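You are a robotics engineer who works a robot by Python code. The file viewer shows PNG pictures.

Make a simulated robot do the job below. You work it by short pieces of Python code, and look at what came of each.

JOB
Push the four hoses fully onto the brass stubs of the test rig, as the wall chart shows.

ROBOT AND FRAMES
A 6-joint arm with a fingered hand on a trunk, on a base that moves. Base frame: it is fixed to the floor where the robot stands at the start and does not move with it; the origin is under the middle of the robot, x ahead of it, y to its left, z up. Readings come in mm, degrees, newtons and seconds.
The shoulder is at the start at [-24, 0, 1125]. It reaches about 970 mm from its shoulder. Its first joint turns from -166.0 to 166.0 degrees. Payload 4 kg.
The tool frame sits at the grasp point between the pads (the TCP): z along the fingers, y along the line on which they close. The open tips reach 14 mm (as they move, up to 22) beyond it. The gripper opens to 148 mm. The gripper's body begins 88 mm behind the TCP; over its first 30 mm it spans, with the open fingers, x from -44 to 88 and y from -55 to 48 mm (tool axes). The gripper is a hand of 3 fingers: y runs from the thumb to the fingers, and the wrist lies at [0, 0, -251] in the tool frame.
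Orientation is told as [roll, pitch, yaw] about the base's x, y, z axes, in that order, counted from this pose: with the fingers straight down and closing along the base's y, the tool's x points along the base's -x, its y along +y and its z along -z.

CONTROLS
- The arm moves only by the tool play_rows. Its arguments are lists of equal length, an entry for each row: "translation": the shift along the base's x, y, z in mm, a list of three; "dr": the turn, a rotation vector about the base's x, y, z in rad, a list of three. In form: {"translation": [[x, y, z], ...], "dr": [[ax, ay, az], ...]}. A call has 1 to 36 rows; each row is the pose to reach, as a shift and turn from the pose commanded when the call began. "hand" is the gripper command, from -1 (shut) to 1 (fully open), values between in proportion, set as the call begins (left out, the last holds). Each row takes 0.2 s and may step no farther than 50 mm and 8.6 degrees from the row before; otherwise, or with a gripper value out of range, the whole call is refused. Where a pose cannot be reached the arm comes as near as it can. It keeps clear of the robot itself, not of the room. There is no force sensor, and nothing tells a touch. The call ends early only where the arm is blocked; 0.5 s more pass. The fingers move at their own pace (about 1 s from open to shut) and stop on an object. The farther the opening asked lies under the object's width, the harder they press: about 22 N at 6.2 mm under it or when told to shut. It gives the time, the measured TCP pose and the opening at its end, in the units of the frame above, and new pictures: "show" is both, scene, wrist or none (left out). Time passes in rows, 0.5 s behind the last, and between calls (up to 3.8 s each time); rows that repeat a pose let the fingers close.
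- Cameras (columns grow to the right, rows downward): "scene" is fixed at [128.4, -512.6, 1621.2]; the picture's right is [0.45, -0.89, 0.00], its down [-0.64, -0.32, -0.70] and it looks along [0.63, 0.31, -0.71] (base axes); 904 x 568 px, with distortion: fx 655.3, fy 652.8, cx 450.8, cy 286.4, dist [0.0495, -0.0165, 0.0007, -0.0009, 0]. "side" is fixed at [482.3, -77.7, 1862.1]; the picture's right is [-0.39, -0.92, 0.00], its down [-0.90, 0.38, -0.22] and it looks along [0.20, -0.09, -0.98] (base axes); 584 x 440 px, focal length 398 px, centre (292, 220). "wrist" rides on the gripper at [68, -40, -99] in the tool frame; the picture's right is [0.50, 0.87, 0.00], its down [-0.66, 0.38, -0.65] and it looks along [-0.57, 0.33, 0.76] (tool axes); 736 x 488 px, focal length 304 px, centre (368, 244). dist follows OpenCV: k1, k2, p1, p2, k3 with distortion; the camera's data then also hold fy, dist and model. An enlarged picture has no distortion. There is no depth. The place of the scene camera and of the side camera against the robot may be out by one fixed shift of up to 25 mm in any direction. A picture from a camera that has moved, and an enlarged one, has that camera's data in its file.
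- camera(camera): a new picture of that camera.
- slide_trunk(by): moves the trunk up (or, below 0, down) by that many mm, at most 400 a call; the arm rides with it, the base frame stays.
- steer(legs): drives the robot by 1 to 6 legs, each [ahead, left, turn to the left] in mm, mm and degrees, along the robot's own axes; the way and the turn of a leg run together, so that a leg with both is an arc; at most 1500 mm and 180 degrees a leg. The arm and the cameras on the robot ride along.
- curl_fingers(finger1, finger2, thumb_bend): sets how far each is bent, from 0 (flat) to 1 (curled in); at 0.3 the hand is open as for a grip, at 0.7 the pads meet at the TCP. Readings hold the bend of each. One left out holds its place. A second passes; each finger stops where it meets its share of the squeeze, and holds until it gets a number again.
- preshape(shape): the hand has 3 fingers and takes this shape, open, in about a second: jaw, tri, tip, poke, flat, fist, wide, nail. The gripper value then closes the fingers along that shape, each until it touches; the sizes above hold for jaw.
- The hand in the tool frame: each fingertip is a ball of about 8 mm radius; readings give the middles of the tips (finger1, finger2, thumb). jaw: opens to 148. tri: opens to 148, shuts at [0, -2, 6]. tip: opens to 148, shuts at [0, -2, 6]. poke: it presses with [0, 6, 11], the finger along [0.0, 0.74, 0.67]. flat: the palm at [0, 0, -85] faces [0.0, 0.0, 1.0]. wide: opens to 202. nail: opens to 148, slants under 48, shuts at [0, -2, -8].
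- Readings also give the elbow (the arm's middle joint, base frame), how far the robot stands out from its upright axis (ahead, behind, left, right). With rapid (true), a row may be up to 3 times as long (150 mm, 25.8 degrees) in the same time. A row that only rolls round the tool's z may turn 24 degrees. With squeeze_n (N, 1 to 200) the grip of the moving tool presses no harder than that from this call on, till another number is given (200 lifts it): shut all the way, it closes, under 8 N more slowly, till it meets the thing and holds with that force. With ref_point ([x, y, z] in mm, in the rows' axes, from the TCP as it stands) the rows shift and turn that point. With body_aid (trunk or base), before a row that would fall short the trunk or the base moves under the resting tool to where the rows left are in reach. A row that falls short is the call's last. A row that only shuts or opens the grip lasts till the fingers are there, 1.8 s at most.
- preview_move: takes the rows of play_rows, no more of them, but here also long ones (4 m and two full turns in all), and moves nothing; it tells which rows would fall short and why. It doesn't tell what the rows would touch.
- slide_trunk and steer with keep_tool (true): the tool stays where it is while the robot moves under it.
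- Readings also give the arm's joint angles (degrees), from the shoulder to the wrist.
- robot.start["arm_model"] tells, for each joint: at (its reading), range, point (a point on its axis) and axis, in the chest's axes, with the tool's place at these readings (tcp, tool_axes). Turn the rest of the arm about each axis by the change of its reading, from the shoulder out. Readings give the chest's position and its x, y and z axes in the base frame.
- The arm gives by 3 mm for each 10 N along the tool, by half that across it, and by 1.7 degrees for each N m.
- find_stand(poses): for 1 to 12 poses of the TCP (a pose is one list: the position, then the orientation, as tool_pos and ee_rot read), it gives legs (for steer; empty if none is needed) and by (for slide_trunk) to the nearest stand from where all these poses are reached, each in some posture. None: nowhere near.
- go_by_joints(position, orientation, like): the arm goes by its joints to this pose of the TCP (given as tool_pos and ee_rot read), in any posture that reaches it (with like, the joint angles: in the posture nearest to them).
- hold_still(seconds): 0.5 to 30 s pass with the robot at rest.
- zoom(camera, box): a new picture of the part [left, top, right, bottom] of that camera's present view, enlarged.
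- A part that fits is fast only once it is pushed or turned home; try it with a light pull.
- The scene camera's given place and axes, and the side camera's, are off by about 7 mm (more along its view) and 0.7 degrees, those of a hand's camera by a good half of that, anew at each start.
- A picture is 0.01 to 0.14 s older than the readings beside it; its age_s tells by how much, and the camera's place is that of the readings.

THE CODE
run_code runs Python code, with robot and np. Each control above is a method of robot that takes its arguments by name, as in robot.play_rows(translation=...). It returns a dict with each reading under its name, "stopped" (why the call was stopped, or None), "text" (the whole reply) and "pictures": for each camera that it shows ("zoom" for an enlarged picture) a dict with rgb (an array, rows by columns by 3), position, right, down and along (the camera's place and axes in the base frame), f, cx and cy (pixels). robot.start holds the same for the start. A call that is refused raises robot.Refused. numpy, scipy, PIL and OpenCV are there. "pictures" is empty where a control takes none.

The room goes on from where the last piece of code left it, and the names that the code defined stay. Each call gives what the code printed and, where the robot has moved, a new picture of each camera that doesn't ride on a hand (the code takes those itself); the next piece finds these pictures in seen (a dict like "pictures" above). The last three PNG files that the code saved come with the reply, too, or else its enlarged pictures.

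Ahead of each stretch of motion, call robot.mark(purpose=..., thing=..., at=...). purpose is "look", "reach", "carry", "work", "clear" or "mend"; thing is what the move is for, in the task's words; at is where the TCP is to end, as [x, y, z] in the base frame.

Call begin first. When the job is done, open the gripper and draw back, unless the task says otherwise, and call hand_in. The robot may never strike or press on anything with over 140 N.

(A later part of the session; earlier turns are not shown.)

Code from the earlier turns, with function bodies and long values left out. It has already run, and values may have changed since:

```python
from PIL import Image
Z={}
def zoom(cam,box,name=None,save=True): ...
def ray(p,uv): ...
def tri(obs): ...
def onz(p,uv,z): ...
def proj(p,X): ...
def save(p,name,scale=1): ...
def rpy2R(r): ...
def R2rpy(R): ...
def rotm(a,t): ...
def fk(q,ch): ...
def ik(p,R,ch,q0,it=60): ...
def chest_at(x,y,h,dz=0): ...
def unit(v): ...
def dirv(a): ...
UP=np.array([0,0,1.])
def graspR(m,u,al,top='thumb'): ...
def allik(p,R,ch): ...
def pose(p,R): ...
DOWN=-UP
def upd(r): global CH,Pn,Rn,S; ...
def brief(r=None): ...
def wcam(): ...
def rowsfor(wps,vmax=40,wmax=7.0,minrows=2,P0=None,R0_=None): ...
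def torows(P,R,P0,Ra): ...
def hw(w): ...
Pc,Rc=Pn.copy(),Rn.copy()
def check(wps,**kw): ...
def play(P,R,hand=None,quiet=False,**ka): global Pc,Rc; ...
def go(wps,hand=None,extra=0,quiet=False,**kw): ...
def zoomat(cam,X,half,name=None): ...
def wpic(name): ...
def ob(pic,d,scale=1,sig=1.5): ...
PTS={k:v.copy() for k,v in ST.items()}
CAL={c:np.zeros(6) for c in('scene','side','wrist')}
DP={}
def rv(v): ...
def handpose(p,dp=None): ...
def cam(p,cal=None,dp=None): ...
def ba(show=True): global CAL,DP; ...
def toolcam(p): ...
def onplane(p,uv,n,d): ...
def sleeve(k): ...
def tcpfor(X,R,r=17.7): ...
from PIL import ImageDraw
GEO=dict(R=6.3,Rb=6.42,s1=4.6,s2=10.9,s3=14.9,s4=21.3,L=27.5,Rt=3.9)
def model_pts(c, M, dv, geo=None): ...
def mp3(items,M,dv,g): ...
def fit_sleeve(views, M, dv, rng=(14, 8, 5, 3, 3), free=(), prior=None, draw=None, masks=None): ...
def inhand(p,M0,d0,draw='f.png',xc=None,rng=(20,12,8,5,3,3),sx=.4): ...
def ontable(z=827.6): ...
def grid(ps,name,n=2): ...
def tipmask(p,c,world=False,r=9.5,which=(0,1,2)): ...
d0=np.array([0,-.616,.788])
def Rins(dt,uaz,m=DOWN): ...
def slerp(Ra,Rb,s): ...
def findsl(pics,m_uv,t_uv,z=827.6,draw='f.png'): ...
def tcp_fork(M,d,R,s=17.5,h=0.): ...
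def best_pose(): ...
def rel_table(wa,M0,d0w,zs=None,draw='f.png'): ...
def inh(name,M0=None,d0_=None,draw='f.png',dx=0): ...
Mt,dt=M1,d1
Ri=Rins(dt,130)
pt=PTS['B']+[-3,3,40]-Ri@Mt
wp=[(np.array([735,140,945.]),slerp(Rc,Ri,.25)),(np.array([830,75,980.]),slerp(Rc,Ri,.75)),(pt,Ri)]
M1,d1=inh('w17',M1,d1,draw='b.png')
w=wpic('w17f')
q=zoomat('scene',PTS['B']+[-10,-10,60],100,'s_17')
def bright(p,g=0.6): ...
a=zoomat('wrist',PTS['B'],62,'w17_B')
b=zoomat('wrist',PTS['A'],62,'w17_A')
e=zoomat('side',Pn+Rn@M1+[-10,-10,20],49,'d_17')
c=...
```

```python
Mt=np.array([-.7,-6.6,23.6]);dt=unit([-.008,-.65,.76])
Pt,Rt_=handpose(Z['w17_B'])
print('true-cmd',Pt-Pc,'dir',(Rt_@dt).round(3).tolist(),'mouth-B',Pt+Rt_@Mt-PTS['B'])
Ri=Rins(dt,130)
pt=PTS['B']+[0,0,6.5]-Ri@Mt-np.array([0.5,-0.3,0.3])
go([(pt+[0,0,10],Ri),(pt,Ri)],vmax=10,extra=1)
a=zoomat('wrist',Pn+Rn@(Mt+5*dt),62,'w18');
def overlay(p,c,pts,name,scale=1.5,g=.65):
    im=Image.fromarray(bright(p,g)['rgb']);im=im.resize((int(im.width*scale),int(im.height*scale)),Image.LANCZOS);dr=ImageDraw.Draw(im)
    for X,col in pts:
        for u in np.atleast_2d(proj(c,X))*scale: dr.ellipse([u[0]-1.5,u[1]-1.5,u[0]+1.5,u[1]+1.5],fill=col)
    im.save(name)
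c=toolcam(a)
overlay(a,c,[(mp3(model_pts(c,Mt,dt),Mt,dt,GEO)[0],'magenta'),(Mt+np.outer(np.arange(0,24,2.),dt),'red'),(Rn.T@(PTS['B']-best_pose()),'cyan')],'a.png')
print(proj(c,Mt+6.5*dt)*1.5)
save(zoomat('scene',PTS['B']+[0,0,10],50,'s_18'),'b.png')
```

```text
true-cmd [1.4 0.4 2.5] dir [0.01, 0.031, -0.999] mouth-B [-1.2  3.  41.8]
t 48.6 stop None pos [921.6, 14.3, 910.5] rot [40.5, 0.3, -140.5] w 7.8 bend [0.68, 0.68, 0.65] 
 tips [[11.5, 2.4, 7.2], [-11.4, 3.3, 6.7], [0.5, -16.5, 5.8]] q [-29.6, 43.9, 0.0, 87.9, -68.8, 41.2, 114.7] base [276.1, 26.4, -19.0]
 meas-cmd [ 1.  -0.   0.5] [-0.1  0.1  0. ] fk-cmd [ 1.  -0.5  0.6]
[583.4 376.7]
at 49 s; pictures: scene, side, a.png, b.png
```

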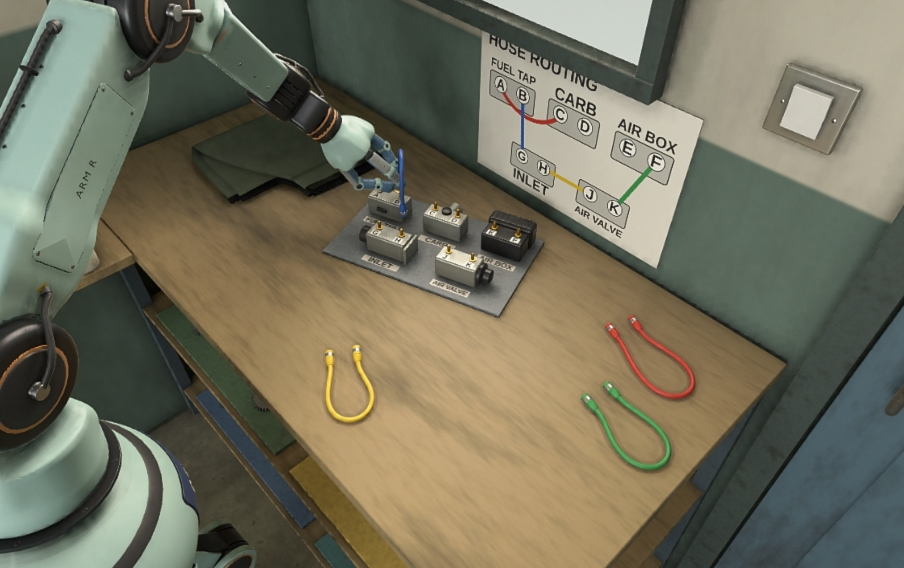

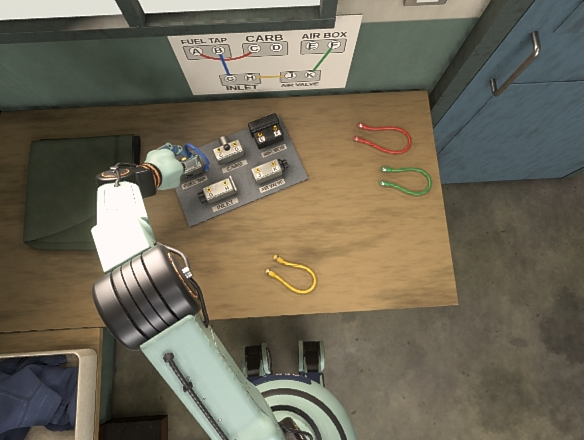

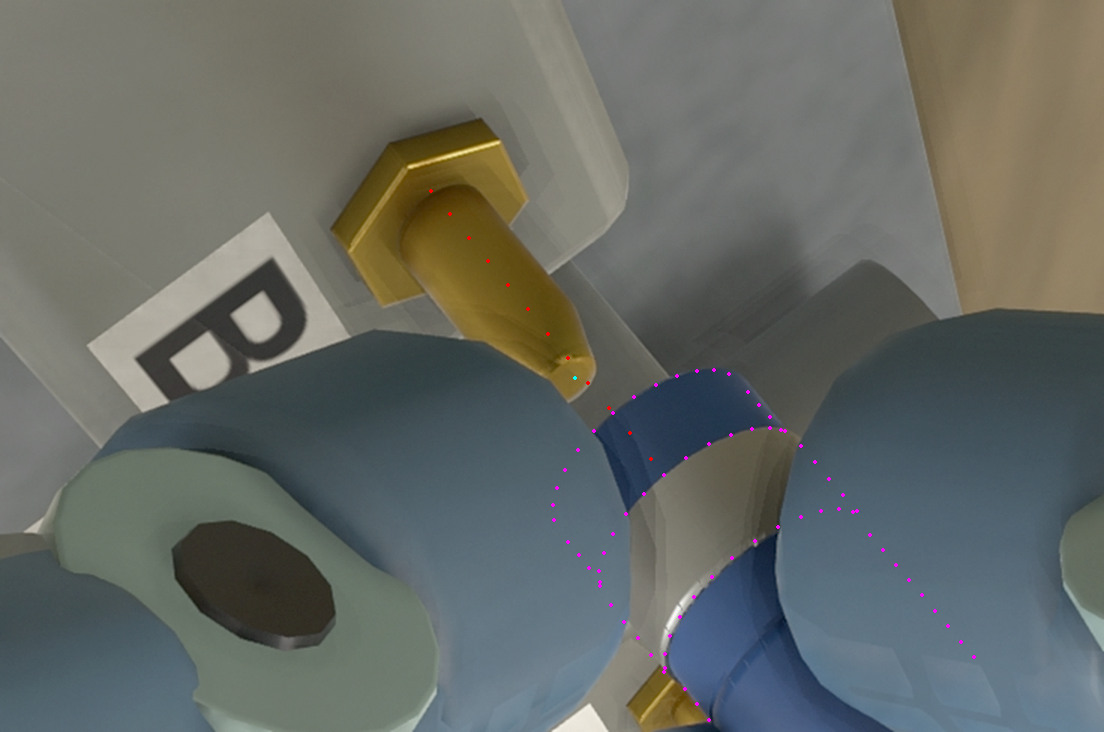

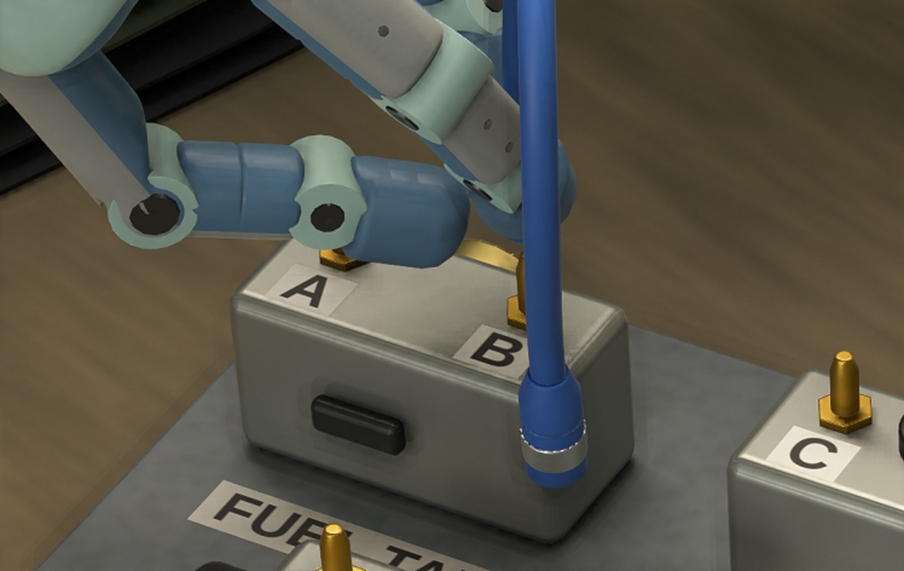

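```python
def stub_in_tool(a,uv,k):
    # point on the picture's ray nearest to where the pose says the stub tip is
    o,v=ray(toolcam(a),uv);X=Rn.T@(PTS[k]-best_pose());return o+v*((X-o)@v)
Bt=stub_in_tool(a,np.array([574,378])/1.5,'B');off=Rn@(Bt-Mt);print('stub-mouth',off)
robot.mark(purpose='work',thing='blue hose onto stub B',at=(Pc+[0,0,-23]).tolist())
p=Pc+[off[0],off[1],0]
play([p+[0,0,-h] for h in(2,5,8,11,13.5)],[Rc]*5)
def look_ins(name,k,Mt,dt,sc_half=50):
    a=zoomat('wrist',Pn+Rn@(Mt+2*dt),70,'w'+name);c=toolcam(a);Bt=Rn.T@(PTS[k]-best_pose())
    overlay(a,c,[(mp3(model_pts(c,Mt,dt),Mt,dt,GEO)[0],'magenta'),(Bt+np.outer([0,14,17],Rn.T@DOWN),'cyan')],'a.png')
    save(zoomat('scene',PTS[k]+[0,0,5],sc_half,'s_'+name),'b.png');print('mouth over tip (by pose)',best_pose()+Rn@Mt-PTS[k]);return a
a=look_ins('19','B',Mt,dt)
```

```text
stub-mouth [-0.5  0.  -6.8]
t 50.3 stop None pos [920.2, 15.7, 895.9] rot [40.5, 0.4, -140.6] w 13.2 bend [0.66, 0.66, 0.65] 
 tips [[11.9, 9.3, 5.9], [-12.8, 9.8, 6.8], [0.5, -16.5, 5.8]] q [-29.6, 45.4, 0.0, 87.7, -70.1, 40.8, 116.6] base [276.1, 26.4, -19.0]
 meas-cmd [ 0.   1.3 -0.6] [-0.   0.1 -0.1] fk-cmd [ 0.8  0.4 -0. ]
mouth over tip (by pose) [-0.6  1.2 -7.6]
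at 51 s; pictures: scene, side, a.png, b.png
```

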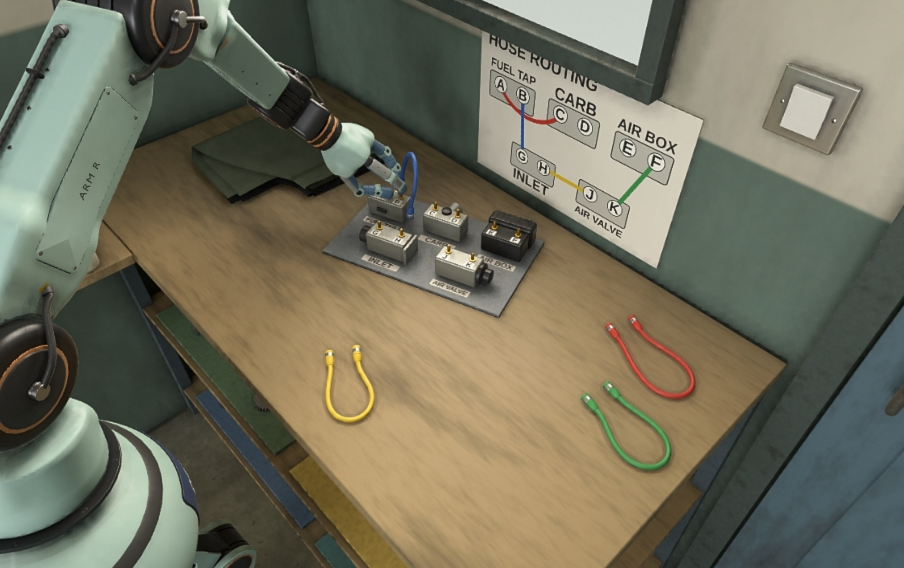

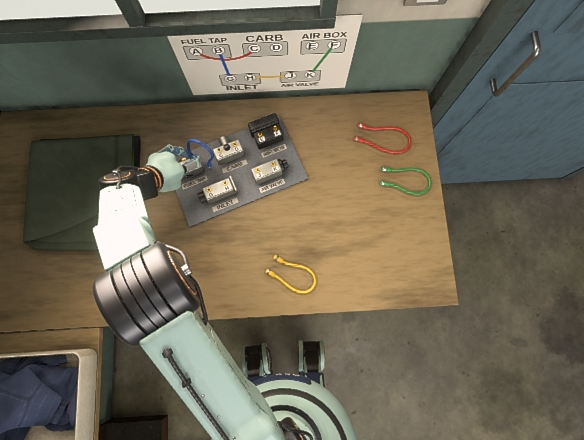

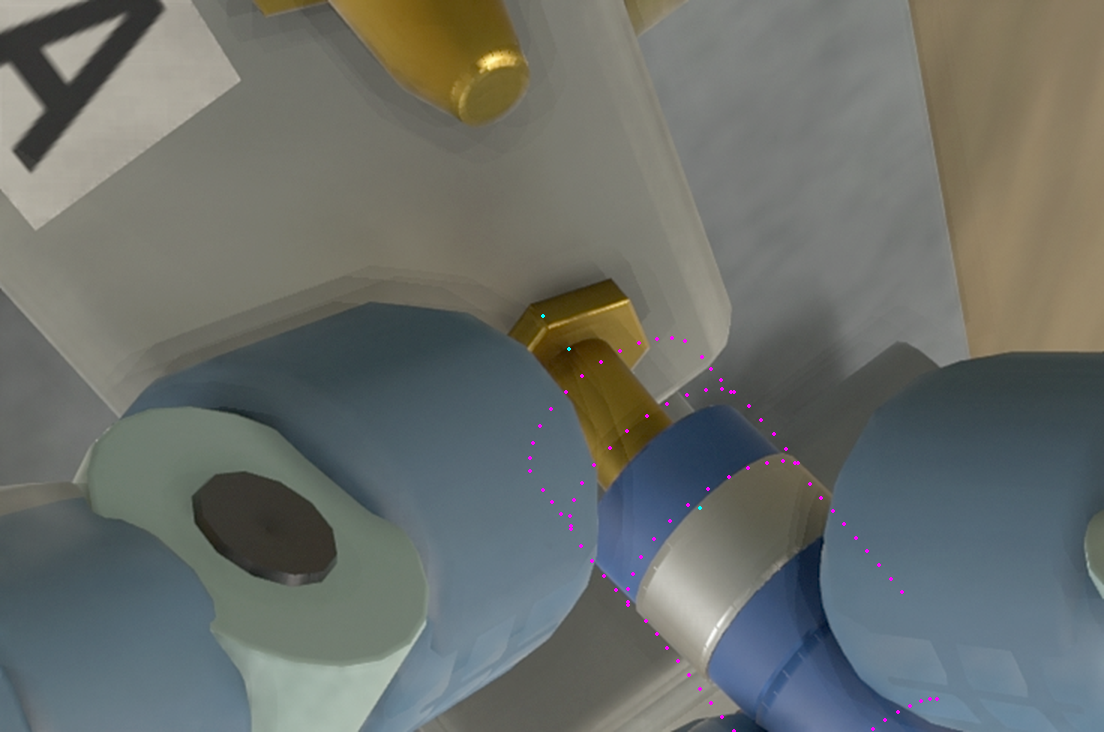

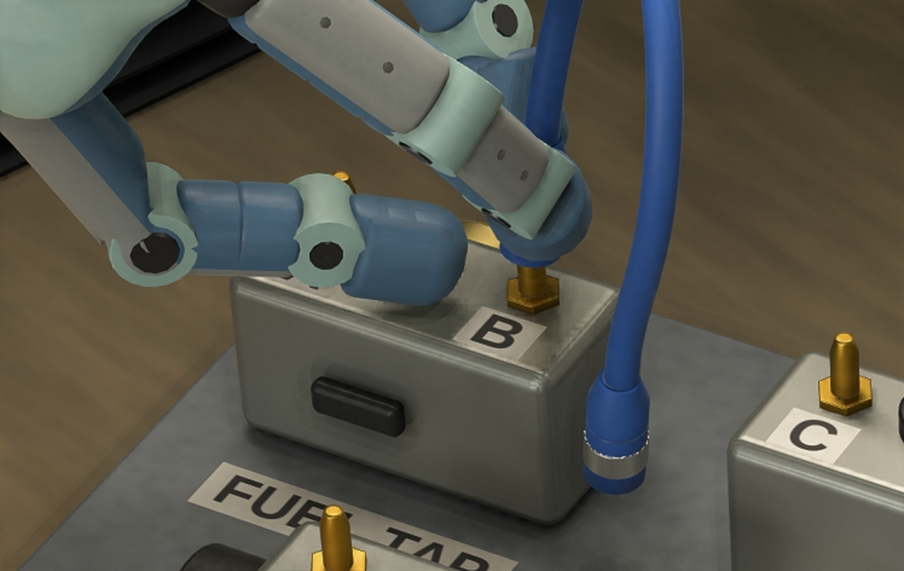

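```python
b=zoomat('wrist',Pn+Rn@[0,5,12],90,'w19b');c=toolcam(b);tips=b['tips'];pm=(tips[0]+tips[1])/2
M2,d2=fit_sleeve([(bright(b),c)],pm+19*unit([0,-.75,.66])+[0,1,1],unit([0,-.75,.66]),masks=[tipmask(b,c,which=(0,2))],rng=(30,20,12,8,5,3,3),prior=lambda M,d:[((M+((pm-M)@d)*d)[0]-pm[0]+.4)/.3,(d[0]+.01)/.03],draw='a.png')
print(M2,d2.round(3).tolist(),np.degrees(np.arctan2(-d2[1],d2[2])),'world dir',(Rn@d2).round(3).tolist(),'s',(M2-pm)@d2)
aa=zoomat('wrist',PTS['A']+[0,0,-7],70,'w19A');save(aa,'b.png',1.5);print(proj(cam(aa),PTS['A'])*1.5)
print('mouth-B',best_pose()+Rn@M2-PTS['B'])
q=zoomat('scene',PTS['B']+[0,0,5],25,'s_19b');overlay(q,cam(q),[(mp3(model_pts(cam(q),best_pose()+Rn@M2,Rn@d2),best_pose()+Rn@M2,Rn@d2,GEO)[0],'magenta'),(PTS['B']-np.outer([0,14,17],UP),'cyan')],'c.png',1.2)
```

```text
fit inliers 58/70 {}
[-2.6 -3.2 22.2] [-0.042, -0.761, 0.648] 49.60258104719166 world dir [-0.128, 0.1, -0.987] s 20.049594714745425
[705.  505.3]
mouth-B [-1.  -1.4 -4.4]
at 51 s; pictures: a.png, b.png, c.png
```

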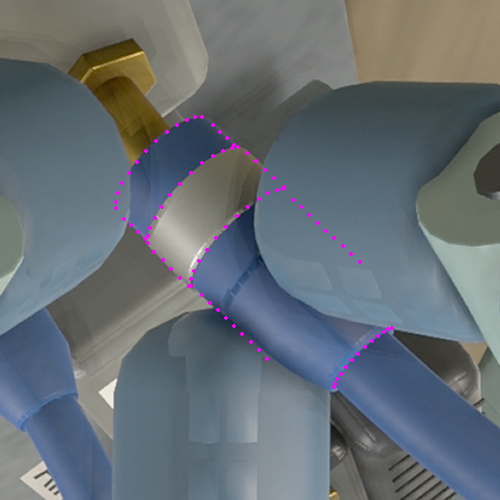

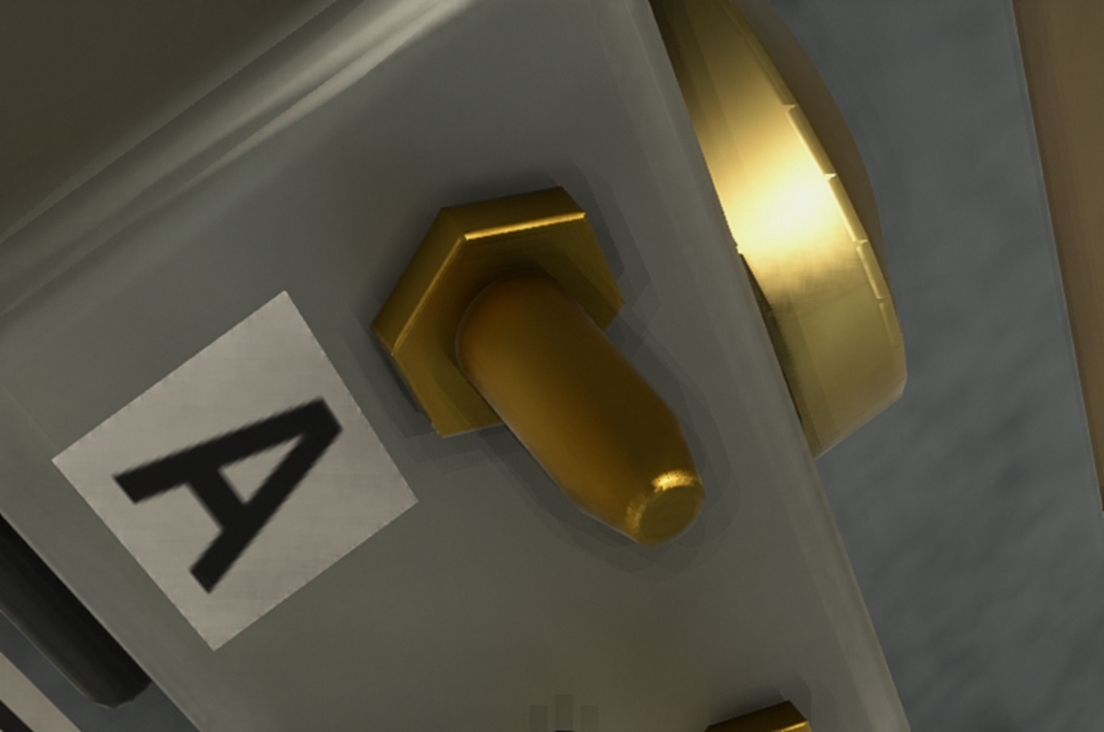

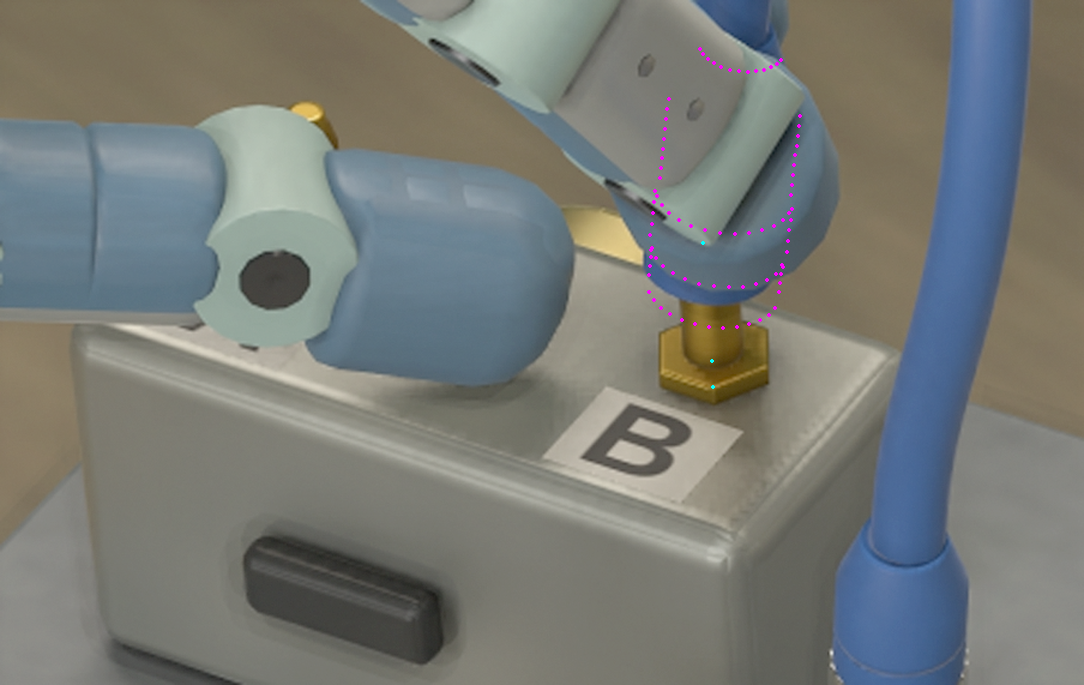

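```python
def state(name,k,M0,d0_,ref=None):
    b=zoomat('wrist',Pn+Rn@[0,0,14],90,'w'+name);c=toolcam(b);tips=b['tips'];pm=(tips[0]+tips[1])/2
    M,d=fit_sleeve([(bright(b),c)],pm+(M0-state.pm),d0_,masks=[tipmask(b,c,which=(0,2))],rng=(30,20,12,8,5,3,3),prior=lambda M,d:[((M+((pm-M)@d)*d)[0]-pm[0]+.4)/.3,(d[0]+.01)/.03],draw='f.png')
    state.pm=pm;Q=M+((pm-M)@d)*d
    print('M',M,'alpha %.1f'%np.degrees(np.arctan2(-d[1],d[2])),'world dir',(Rn@d).round(3).tolist(),'s %.1f e %.1f'%((M-pm)@d,(Q-pm)@unit(np.cross(d,[1,0,0]))),'mouth-stub',best_pose()+Rn@M-PTS[k])
    q=zoomat('scene',PTS[k]+[0,0,5],40,'s_'+name);grid([bright(b,.75),q],'a.png')
    return M,d
state.pm=pm
upd(robot.curl_fingers(finger1=0.705,finger2=0.705));brief()
M2,d2=state('20','B',M2,d2)
aa=zoomat('wrist',PTS['A']+[0,0,-7],70,'w20A');save(aa,'b.png',1.5);print(aa['cx'],aa['cy'],Z['w19A']['cx'],Z['w19A']['cy'])
```

```text
t 52.0 stop None pos [921.1, 16.4, 896.0] rot [40.6, 0.4, -140.4] w 5.0 bend [0.71, 0.67, 0.65] 
 tips [[3.2, 3.4, 5.3], [-12.8, -0.9, 8.5], [0.5, -16.5, 5.8]] q [-29.7, 45.4, 0.0, 87.7, -70.1, 40.8, 116.6] base [276.1, 26.5, -19.0]
fit inliers 22/25 {}
M [ -3.8 -12.6  25.6] alpha 53.8 world dir [-0.091, 0.22, -0.971] s 22.2 e 6.9 mouth-stub [ -4.5   2.8 -12.9]
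583.1 787.1 577.9 802.8
at 52 s; pictures: scene, side, f.png, a.png, b.png
```

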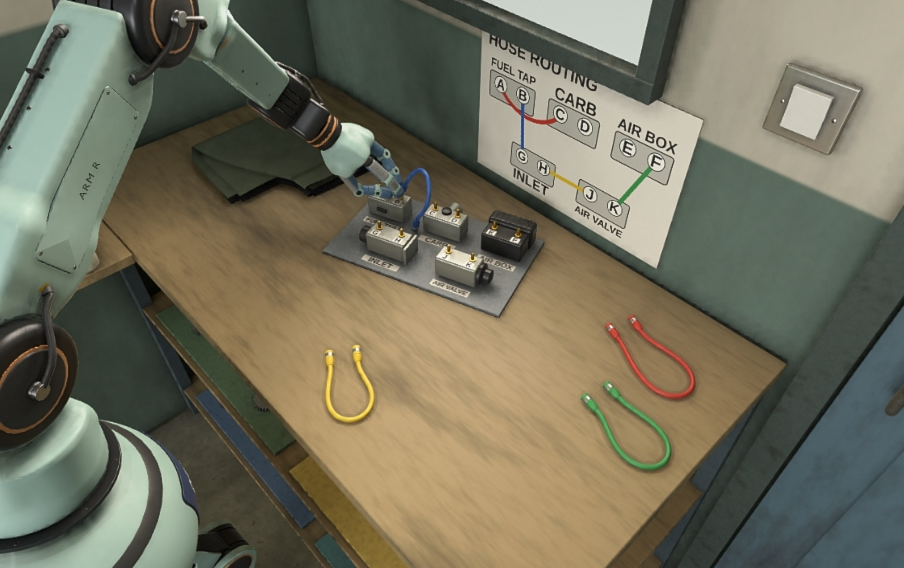

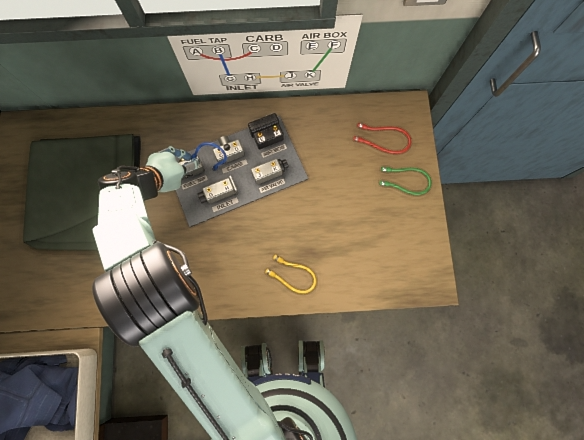

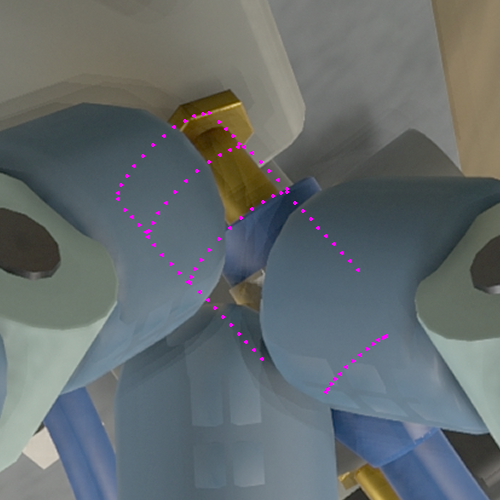

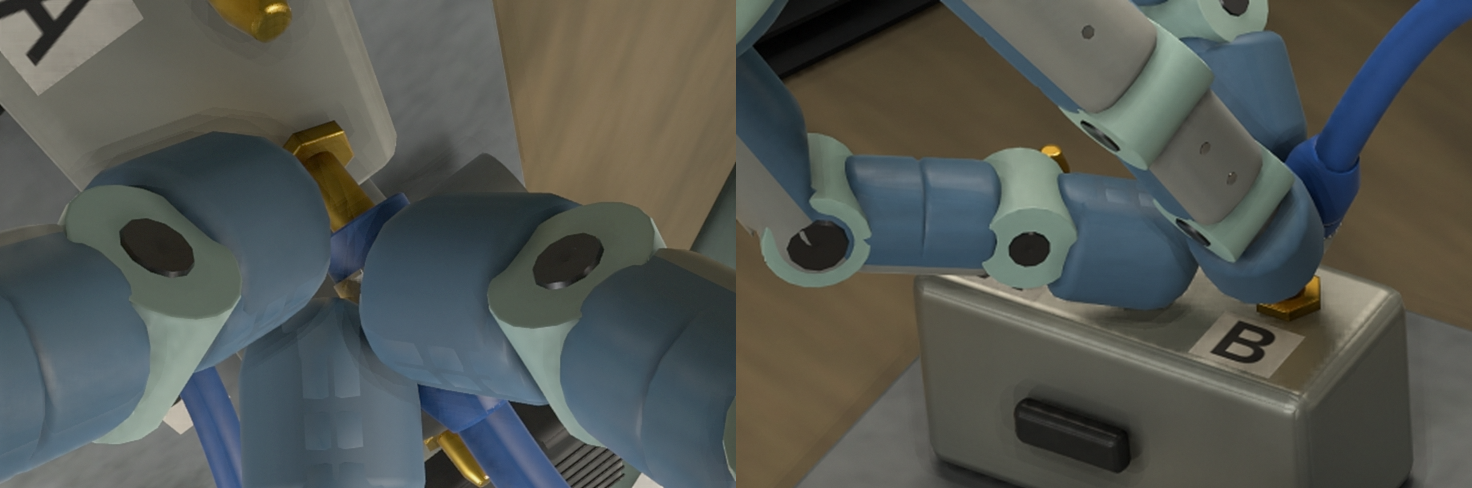

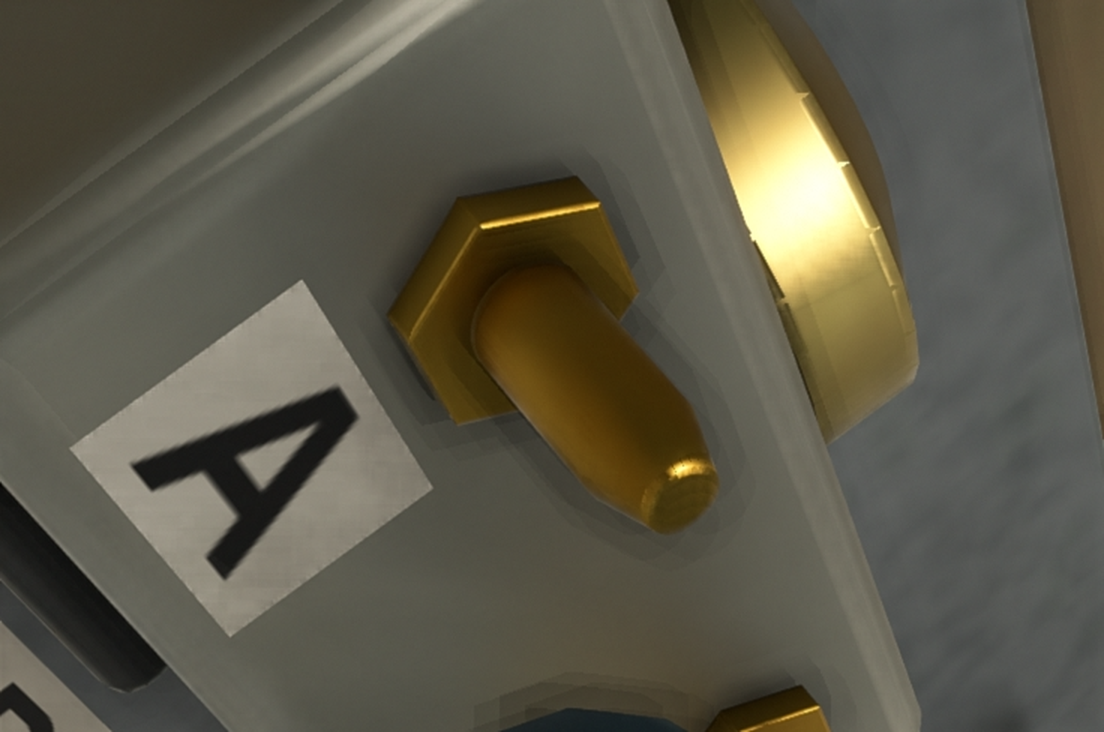

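```python
save(zoomat('scene',PTS['B']+[-10,-25,25],75,'s_21'),'a.png')
save(zoomat('side',PTS['B']+[-10,-25,25],49,'d_21'),'b.png',1.7)
w=wpic('w21');save(bright(zoomat('wrist',Pn+Rn@[-10,10,0],170,'w21z'),.7),'c.png',1.5)
```

```text
at 52 s; pictures: a.png, b.png, c.png
```

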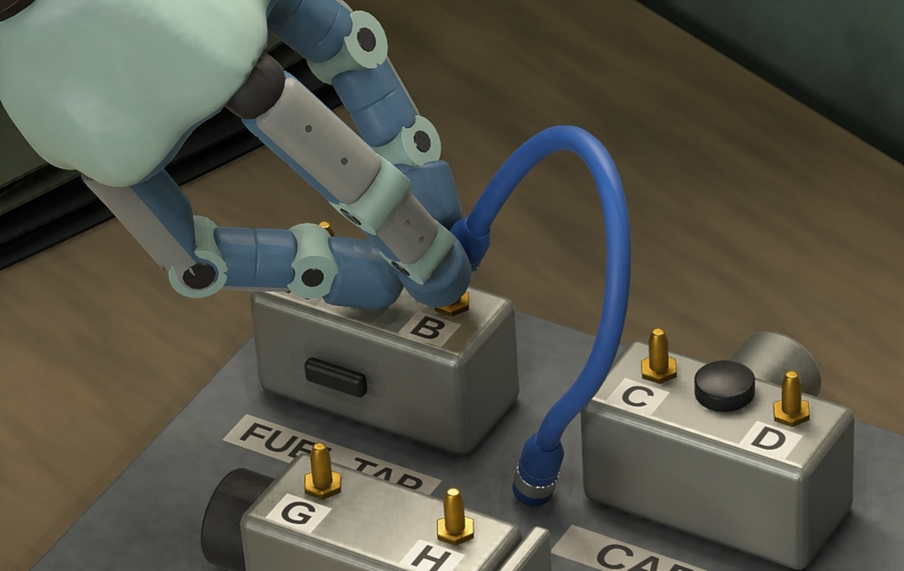

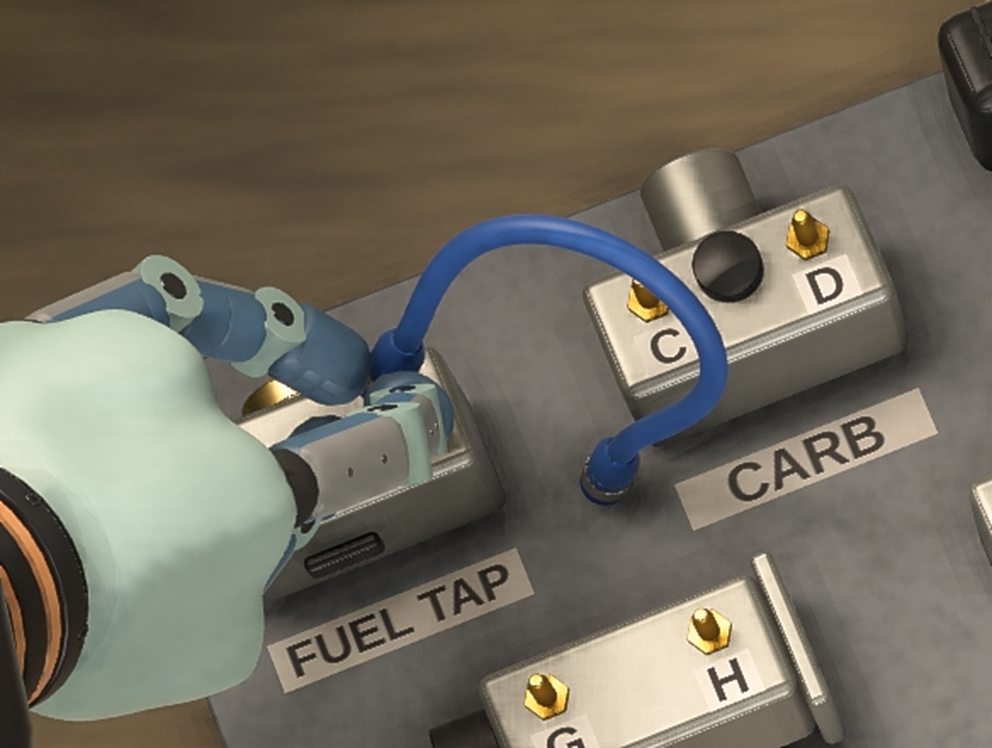

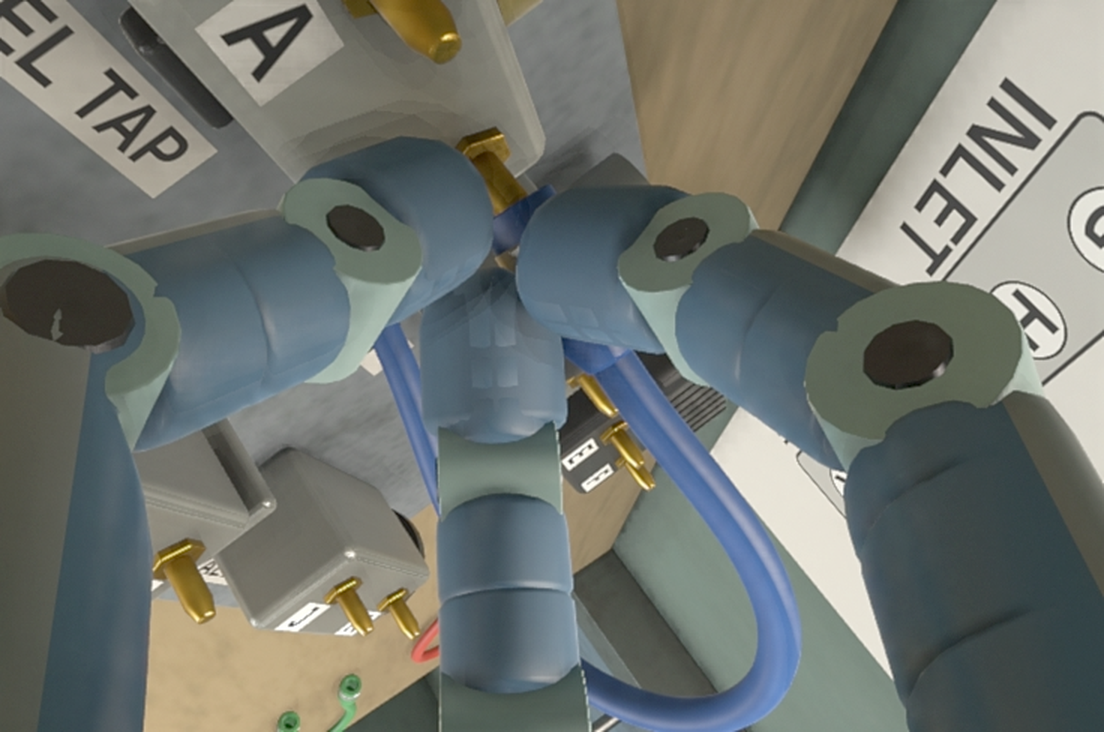

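```python
robot.mark(purpose='mend',thing='blue hose onto stub B',at=(PTS['B']+[0,0,20]).tolist())
play([Pc],[Rc],hand=hw(30))
b=zoomat('wrist',Pn+Rn@[0,5,14],110,'w22');q=zoomat('scene',PTS['B']+[-10,-25,25],75,'s_22')
save(bright(b,.7),'a.png',1.5);save(q,'b.png');save(zoomat('side',PTS['B']+[-10,-25,25],49,'d_22'),'c.png',1.7)
```

```text
t 53.6 stop None pos [920.9, 15.5, 895.7] rot [40.6, 0.4, -140.5] w 30.4 bend [0.62, 0.61, 0.62] 
 tips [[19.7, 10.8, 6.4], [-21.5, 12.1, 5.7], [0.2, -22.6, 5.8]] q [-29.6, 45.4, 0.0, 87.7, -70.2, 40.8, 116.6] base [276.1, 26.4, -19.0]
 meas-cmd [ 0.7  1.1 -0.8] [-0.1  0.   0. ] fk-cmd [1.  0.2 0.2]
at 54 s; pictures: scene, side, a.png, b.png, c.png
```

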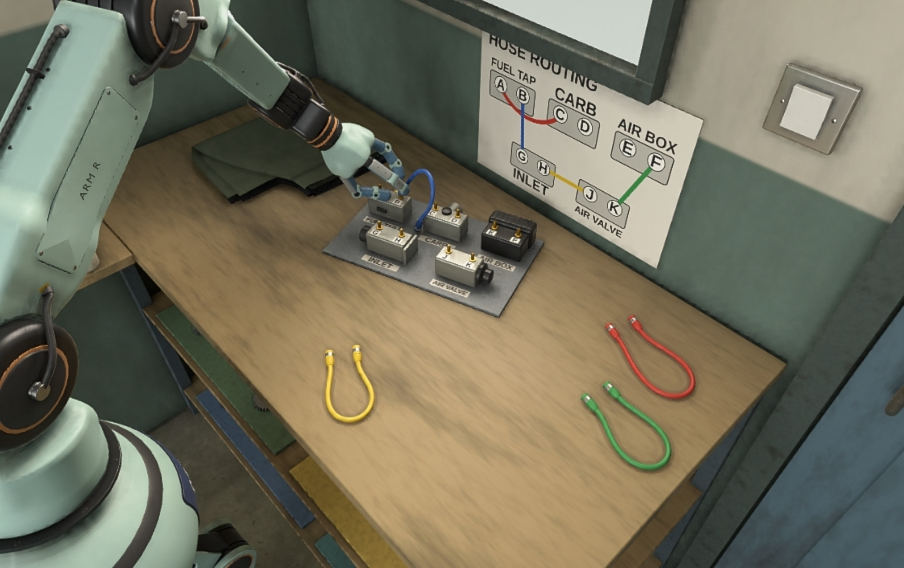

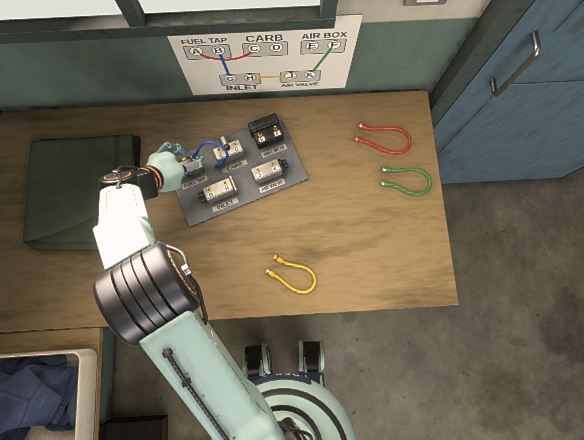

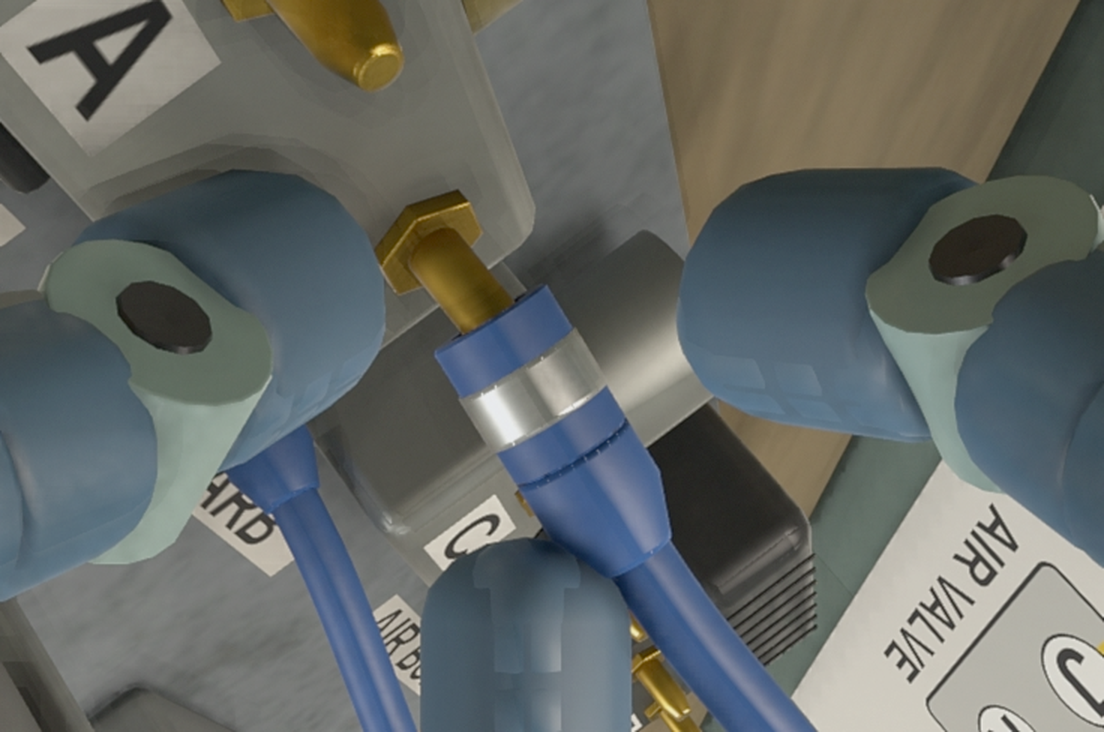

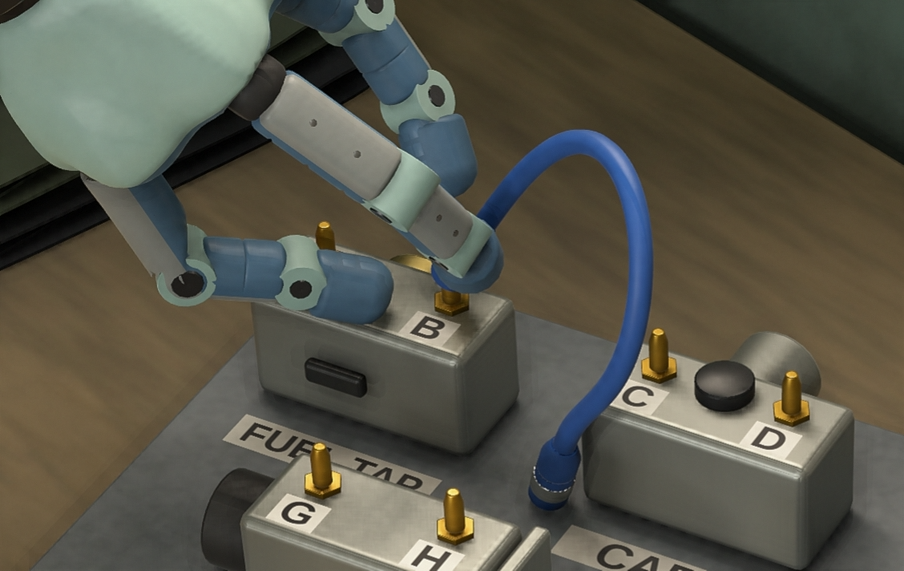

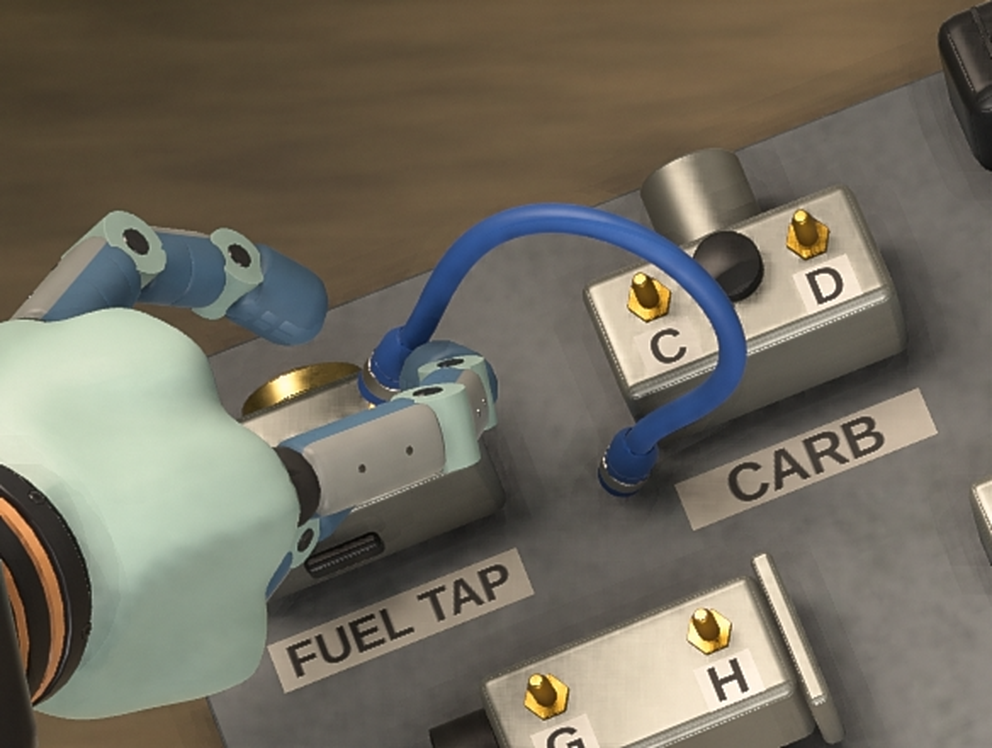

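```python
ob('w22',dict(A=(379,69)),1.5,1.0);ba(False);print(DP[S['time']])
b=Z['w22'];cw=cam(b);cs=cam(Z['s_22']);cd=cam(Z['d_22'])
tail,e=tri([(cw,np.array([645,560])/1.5),(cd,np.array([402,340])/1.7)]);print(tail,e)
def pr(M,d):
    v=PTS['B']-M;v=v-(v@d)*d;return list(v/1.0)
Ms,ds=fit_sleeve([(bright(b),cw),(Z['d_22'],cd)],PTS['B']+3*unit(PTS['B']-tail),unit(PTS['B']-tail),rng=(30,20,12,8,5,3,3),prior=pr,draw='a.png')
print(Ms-PTS['B'],ds.round(3).tolist(),'lean',np.degrees(np.arccos(-ds[2])),'toward',np.degrees(np.arctan2(-ds[1],-ds[0])))
Pt,Rt_=handpose(b)
for t in b['tips']:
    v=Pt+Rt_@t-Ms;print('tip s,dist',-v@ds,np.linalg.norm(v-(v@ds)*ds))
# hose centre line from scene + side
def curve(c1,pl1,c2,pl2,n=14):
    pl1=np.array(pl1,float);pl2=np.array(pl2,float)
    from scipy.interpolate import splprep,splev
    A=np.array(splev(np.linspace(0,1,n),splprep(pl1.T,s=0,k=min(3,len(pl1)-1))[0])).T;B=np.array(splev(np.linspace(0,1,300),splprep(pl2.T,s=0,k=min(3,len(pl2)-1))[0])).T
    out=[]
    for i,u in enumerate(A):
        js=np.arange(300)[np.abs(np.arange(300)/299-i/(n-1))<.22];r=[tri([(c1,u),(c2,B[j])]) for j in js]
        o1,d1=ray(c1,u);es=[np.linalg.norm(np.cross(x[0]-o1,d1))+1.0*abs(j/299-i/(n-1)) for x,j in zip(r,js)];out.append(r[int(np.argmin(es))][0])
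    return np.array(out)
HC=curve(cs,[(488,222),(510,182),(545,150),(582,139),(620,163),(640,230),(638,310),(620,375),(590,412),(563,445)],cd,np.array([(405,338),(430,290),(470,238),(550,216),(640,240),(705,292),(733,350),(715,400),(670,418),(635,442)])/1.7)
print(HC)
Mf,df=fit_sleeve([(Z['s_22'],cs),(Z['d_22'],cd)],tri([(cs,(548,499)),(cd,np.array([618,480])/1.7)])[0],unit([-.2,.1,-1]),rng=(30,20,12,8,5,3,3),draw='b.png');print(Mf,df.round(2).tolist())
```

```text
[ 0.7 -0.1  0.3  0.  -0.  -0. ]
[925.8  -4.7 902.9] [0.4, 0.4]
fit inliers 110/155 {}
[ 0.1 -0.1 -3.2] [0.073, 0.489, -0.869] lean 29.643489456325852 toward -98.49272062745983
tip s,dist 10.11740700920957 27.816343532249924
tip s,dist 26.379802103823263 12.221953889769633
tip s,dist -9.91198725910817 22.477010980345867
[[929.7  -7.8 900.6]
 [928.5 -15.1 915.9]
 [929.  -23.6 928.2]
 [927.9 -35.5 939.7]
 [919.7 -52.2 949.5]
 [909.5 -66.  951.2]
 [917.6 -65.4 933.7]
 [899.3 -76.4 936.6]
 [893.  -79.6 929.1]
 [888.9 -80.4 919. ]
 [887.4 -78.3 906.2]
 [886.7 -72.7 892.9]
 [894.4 -59.5 871.8]
 [900.8 -47.2 851.3]]
fit inliers 94/132 {}
[901.7 -41.7 831.2] [-0.15, 0.21, -0.97]
at 54 s; pictures: a.png, b.png
```

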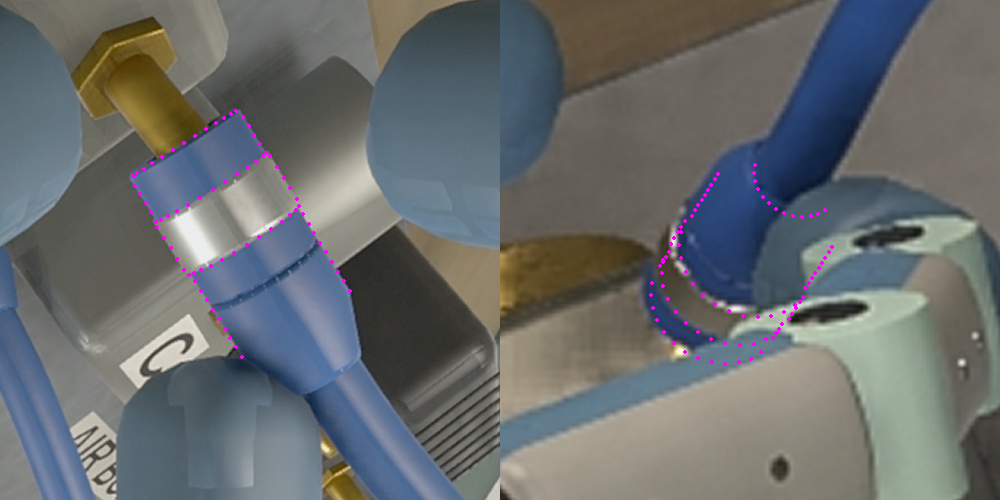

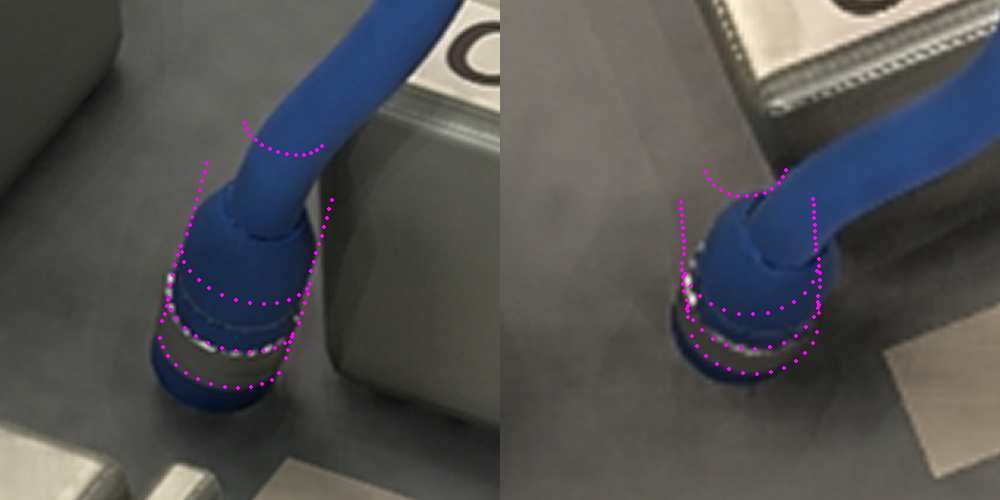

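```python
def Rchuck(z,gap):
    z=unit(z);y=np.array(gap,float);y=unit(y-(y@z)*z);return np.c_[np.cross(y,z),y,z]
Xp=Ms-18*ds
zt=unit(slerp(np.eye(3),rv(np.cross(DOWN,ds)/np.linalg.norm(np.cross(DOWN,ds))*np.arccos(-ds[2])),.45)@DOWN)
Rk=Rchuck(zt,dirv(268));pk=Xp-Rk@[0,0,6]-[.8,0,0];print(Xp,pk,R2rpy(Rk))
wp=[(pk,Rk)]
o=check(wp,wmax=6)
P_,R_=rowsfor(wp,P0=Pc,R0_=Rc,wmax=6)
def fingerpts(P,R,r=23.5):
    out=[]
    for a in(30,150,270):
        e=dirv(a);ch=np.array([e*r+[0,0,6],e*(r+16)+[0,0,-12],e*(38+.55*r)+[0,0,-43],e*40+[0,0,-88]])
        out.append(np.vstack([np.linspace(ch[i],ch[i+1],6) for i in range(3)])@R.T+P)
    return out
obst=np.vstack([Ms-np.outer(np.linspace(0,27,8),ds),HC[1:5],HC[7:]])
for p_,r_ in zip(P_,R_): print([round(float(np.linalg.norm(f[:,None]-obst[None],axis=2).min()),1) for f in fingerpts(p_,r_)],[round(float(np.linalg.norm(f-PTS['A'],axis=1).min()),1) for f in fingerpts(p_,r_)][2])
```

```text
[925.9  -3.2 893.7] [924.9  -4.5 899.6] [-13.3   1.5 178. ]
rows 13 min [-29.1  45.   57.5 -67.2  39.7  77.2   0. ] max [-10.9  53.5  87.2  13.5  62.2 114.8   0.2] end [-10.9  53.5  57.5  13.5  62.2  77.2   0.2] maxstep [1.9 1.4 2.9 9.8 3.3 6.2 0.2]
[26.8, 13.2, 25.2] 27.1
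[25.7, 14.1, 25.1] 26.2
[24.1, 15.6, 24.9] 25.0
[22.8, 17.0, 24.7] 24.0
[21.8, 18.3, 24.4] 23.5
[21.0, 19.5, 24.2] 23.7
[20.5, 20.7, 24.0] 24.5
[20.4, 21.6, 23.9] 25.8
[20.6, 22.4, 23.6] 27.8
[21.1, 23.1, 23.4] 30.0
[21.8, 23.6, 23.0] 32.5
[22.4, 23.8, 22.7] 34.1
[22.7, 23.9, 22.6] 35.0
at 54 s; pictures: none, as the robot has not moved
```

```python
go(wp,wmax=6,extra=1)
b=zoomat('wrist',Pn+Rn@[0,0,12],100,'w23');q=zoomat('scene',PTS['B']+[-10,-15,20],65,'s_23')
save(bright(b,.7),'a.png',1.5);save(q,'b.png')
c=toolcam(b);Bt=Rn.T@(PTS['B']-best_pose())
def pr(M,d):
    v=Bt-M;v=v-(v@d)*d;return list(v/1.0)
M3,d3=fit_sleeve([(bright(b),c)],Rn.T@(Ms-best_pose()),Rn.T@ds,rng=(30,20,12,8,5,3,3),prior=pr,masks=[tipmask(b,c,which=(0,2))],draw='c.png');print(M3,d3.round(2).tolist(),'at tips',M3-d3*(M3[2]-6)/d3[2],(M3[2]-6)/d3[2])
```

```text
t 56.7 stop None pos [924.9, -5.6, 899.9] rot [-13.3, 1.8, 178.1] w 29.7 bend [0.62, 0.62, 0.62] 
 tips [[19.7, 10.8, 6.4], [-20.0, 11.7, 5.8], [0.2, -22.6, 5.8]] q [-10.8, 53.4, 0.0, 57.6, 13.6, 61.9, 77.1] base [276.1, 26.4, -19.0]
 meas-cmd [ 0.  -1.1  0.3] [ 0.  -0.3  0.1] fk-cmd [ 0.8 -0.7 -0.1]
fit inliers 44/67 {}
[-0.3 -6.1 26. ] [-0.06, -0.39, 0.92] at tips [1.1 2.3 6. ] 21.751732271889452
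at 57 s; pictures: scene, side, a.png, b.png, c.png
```

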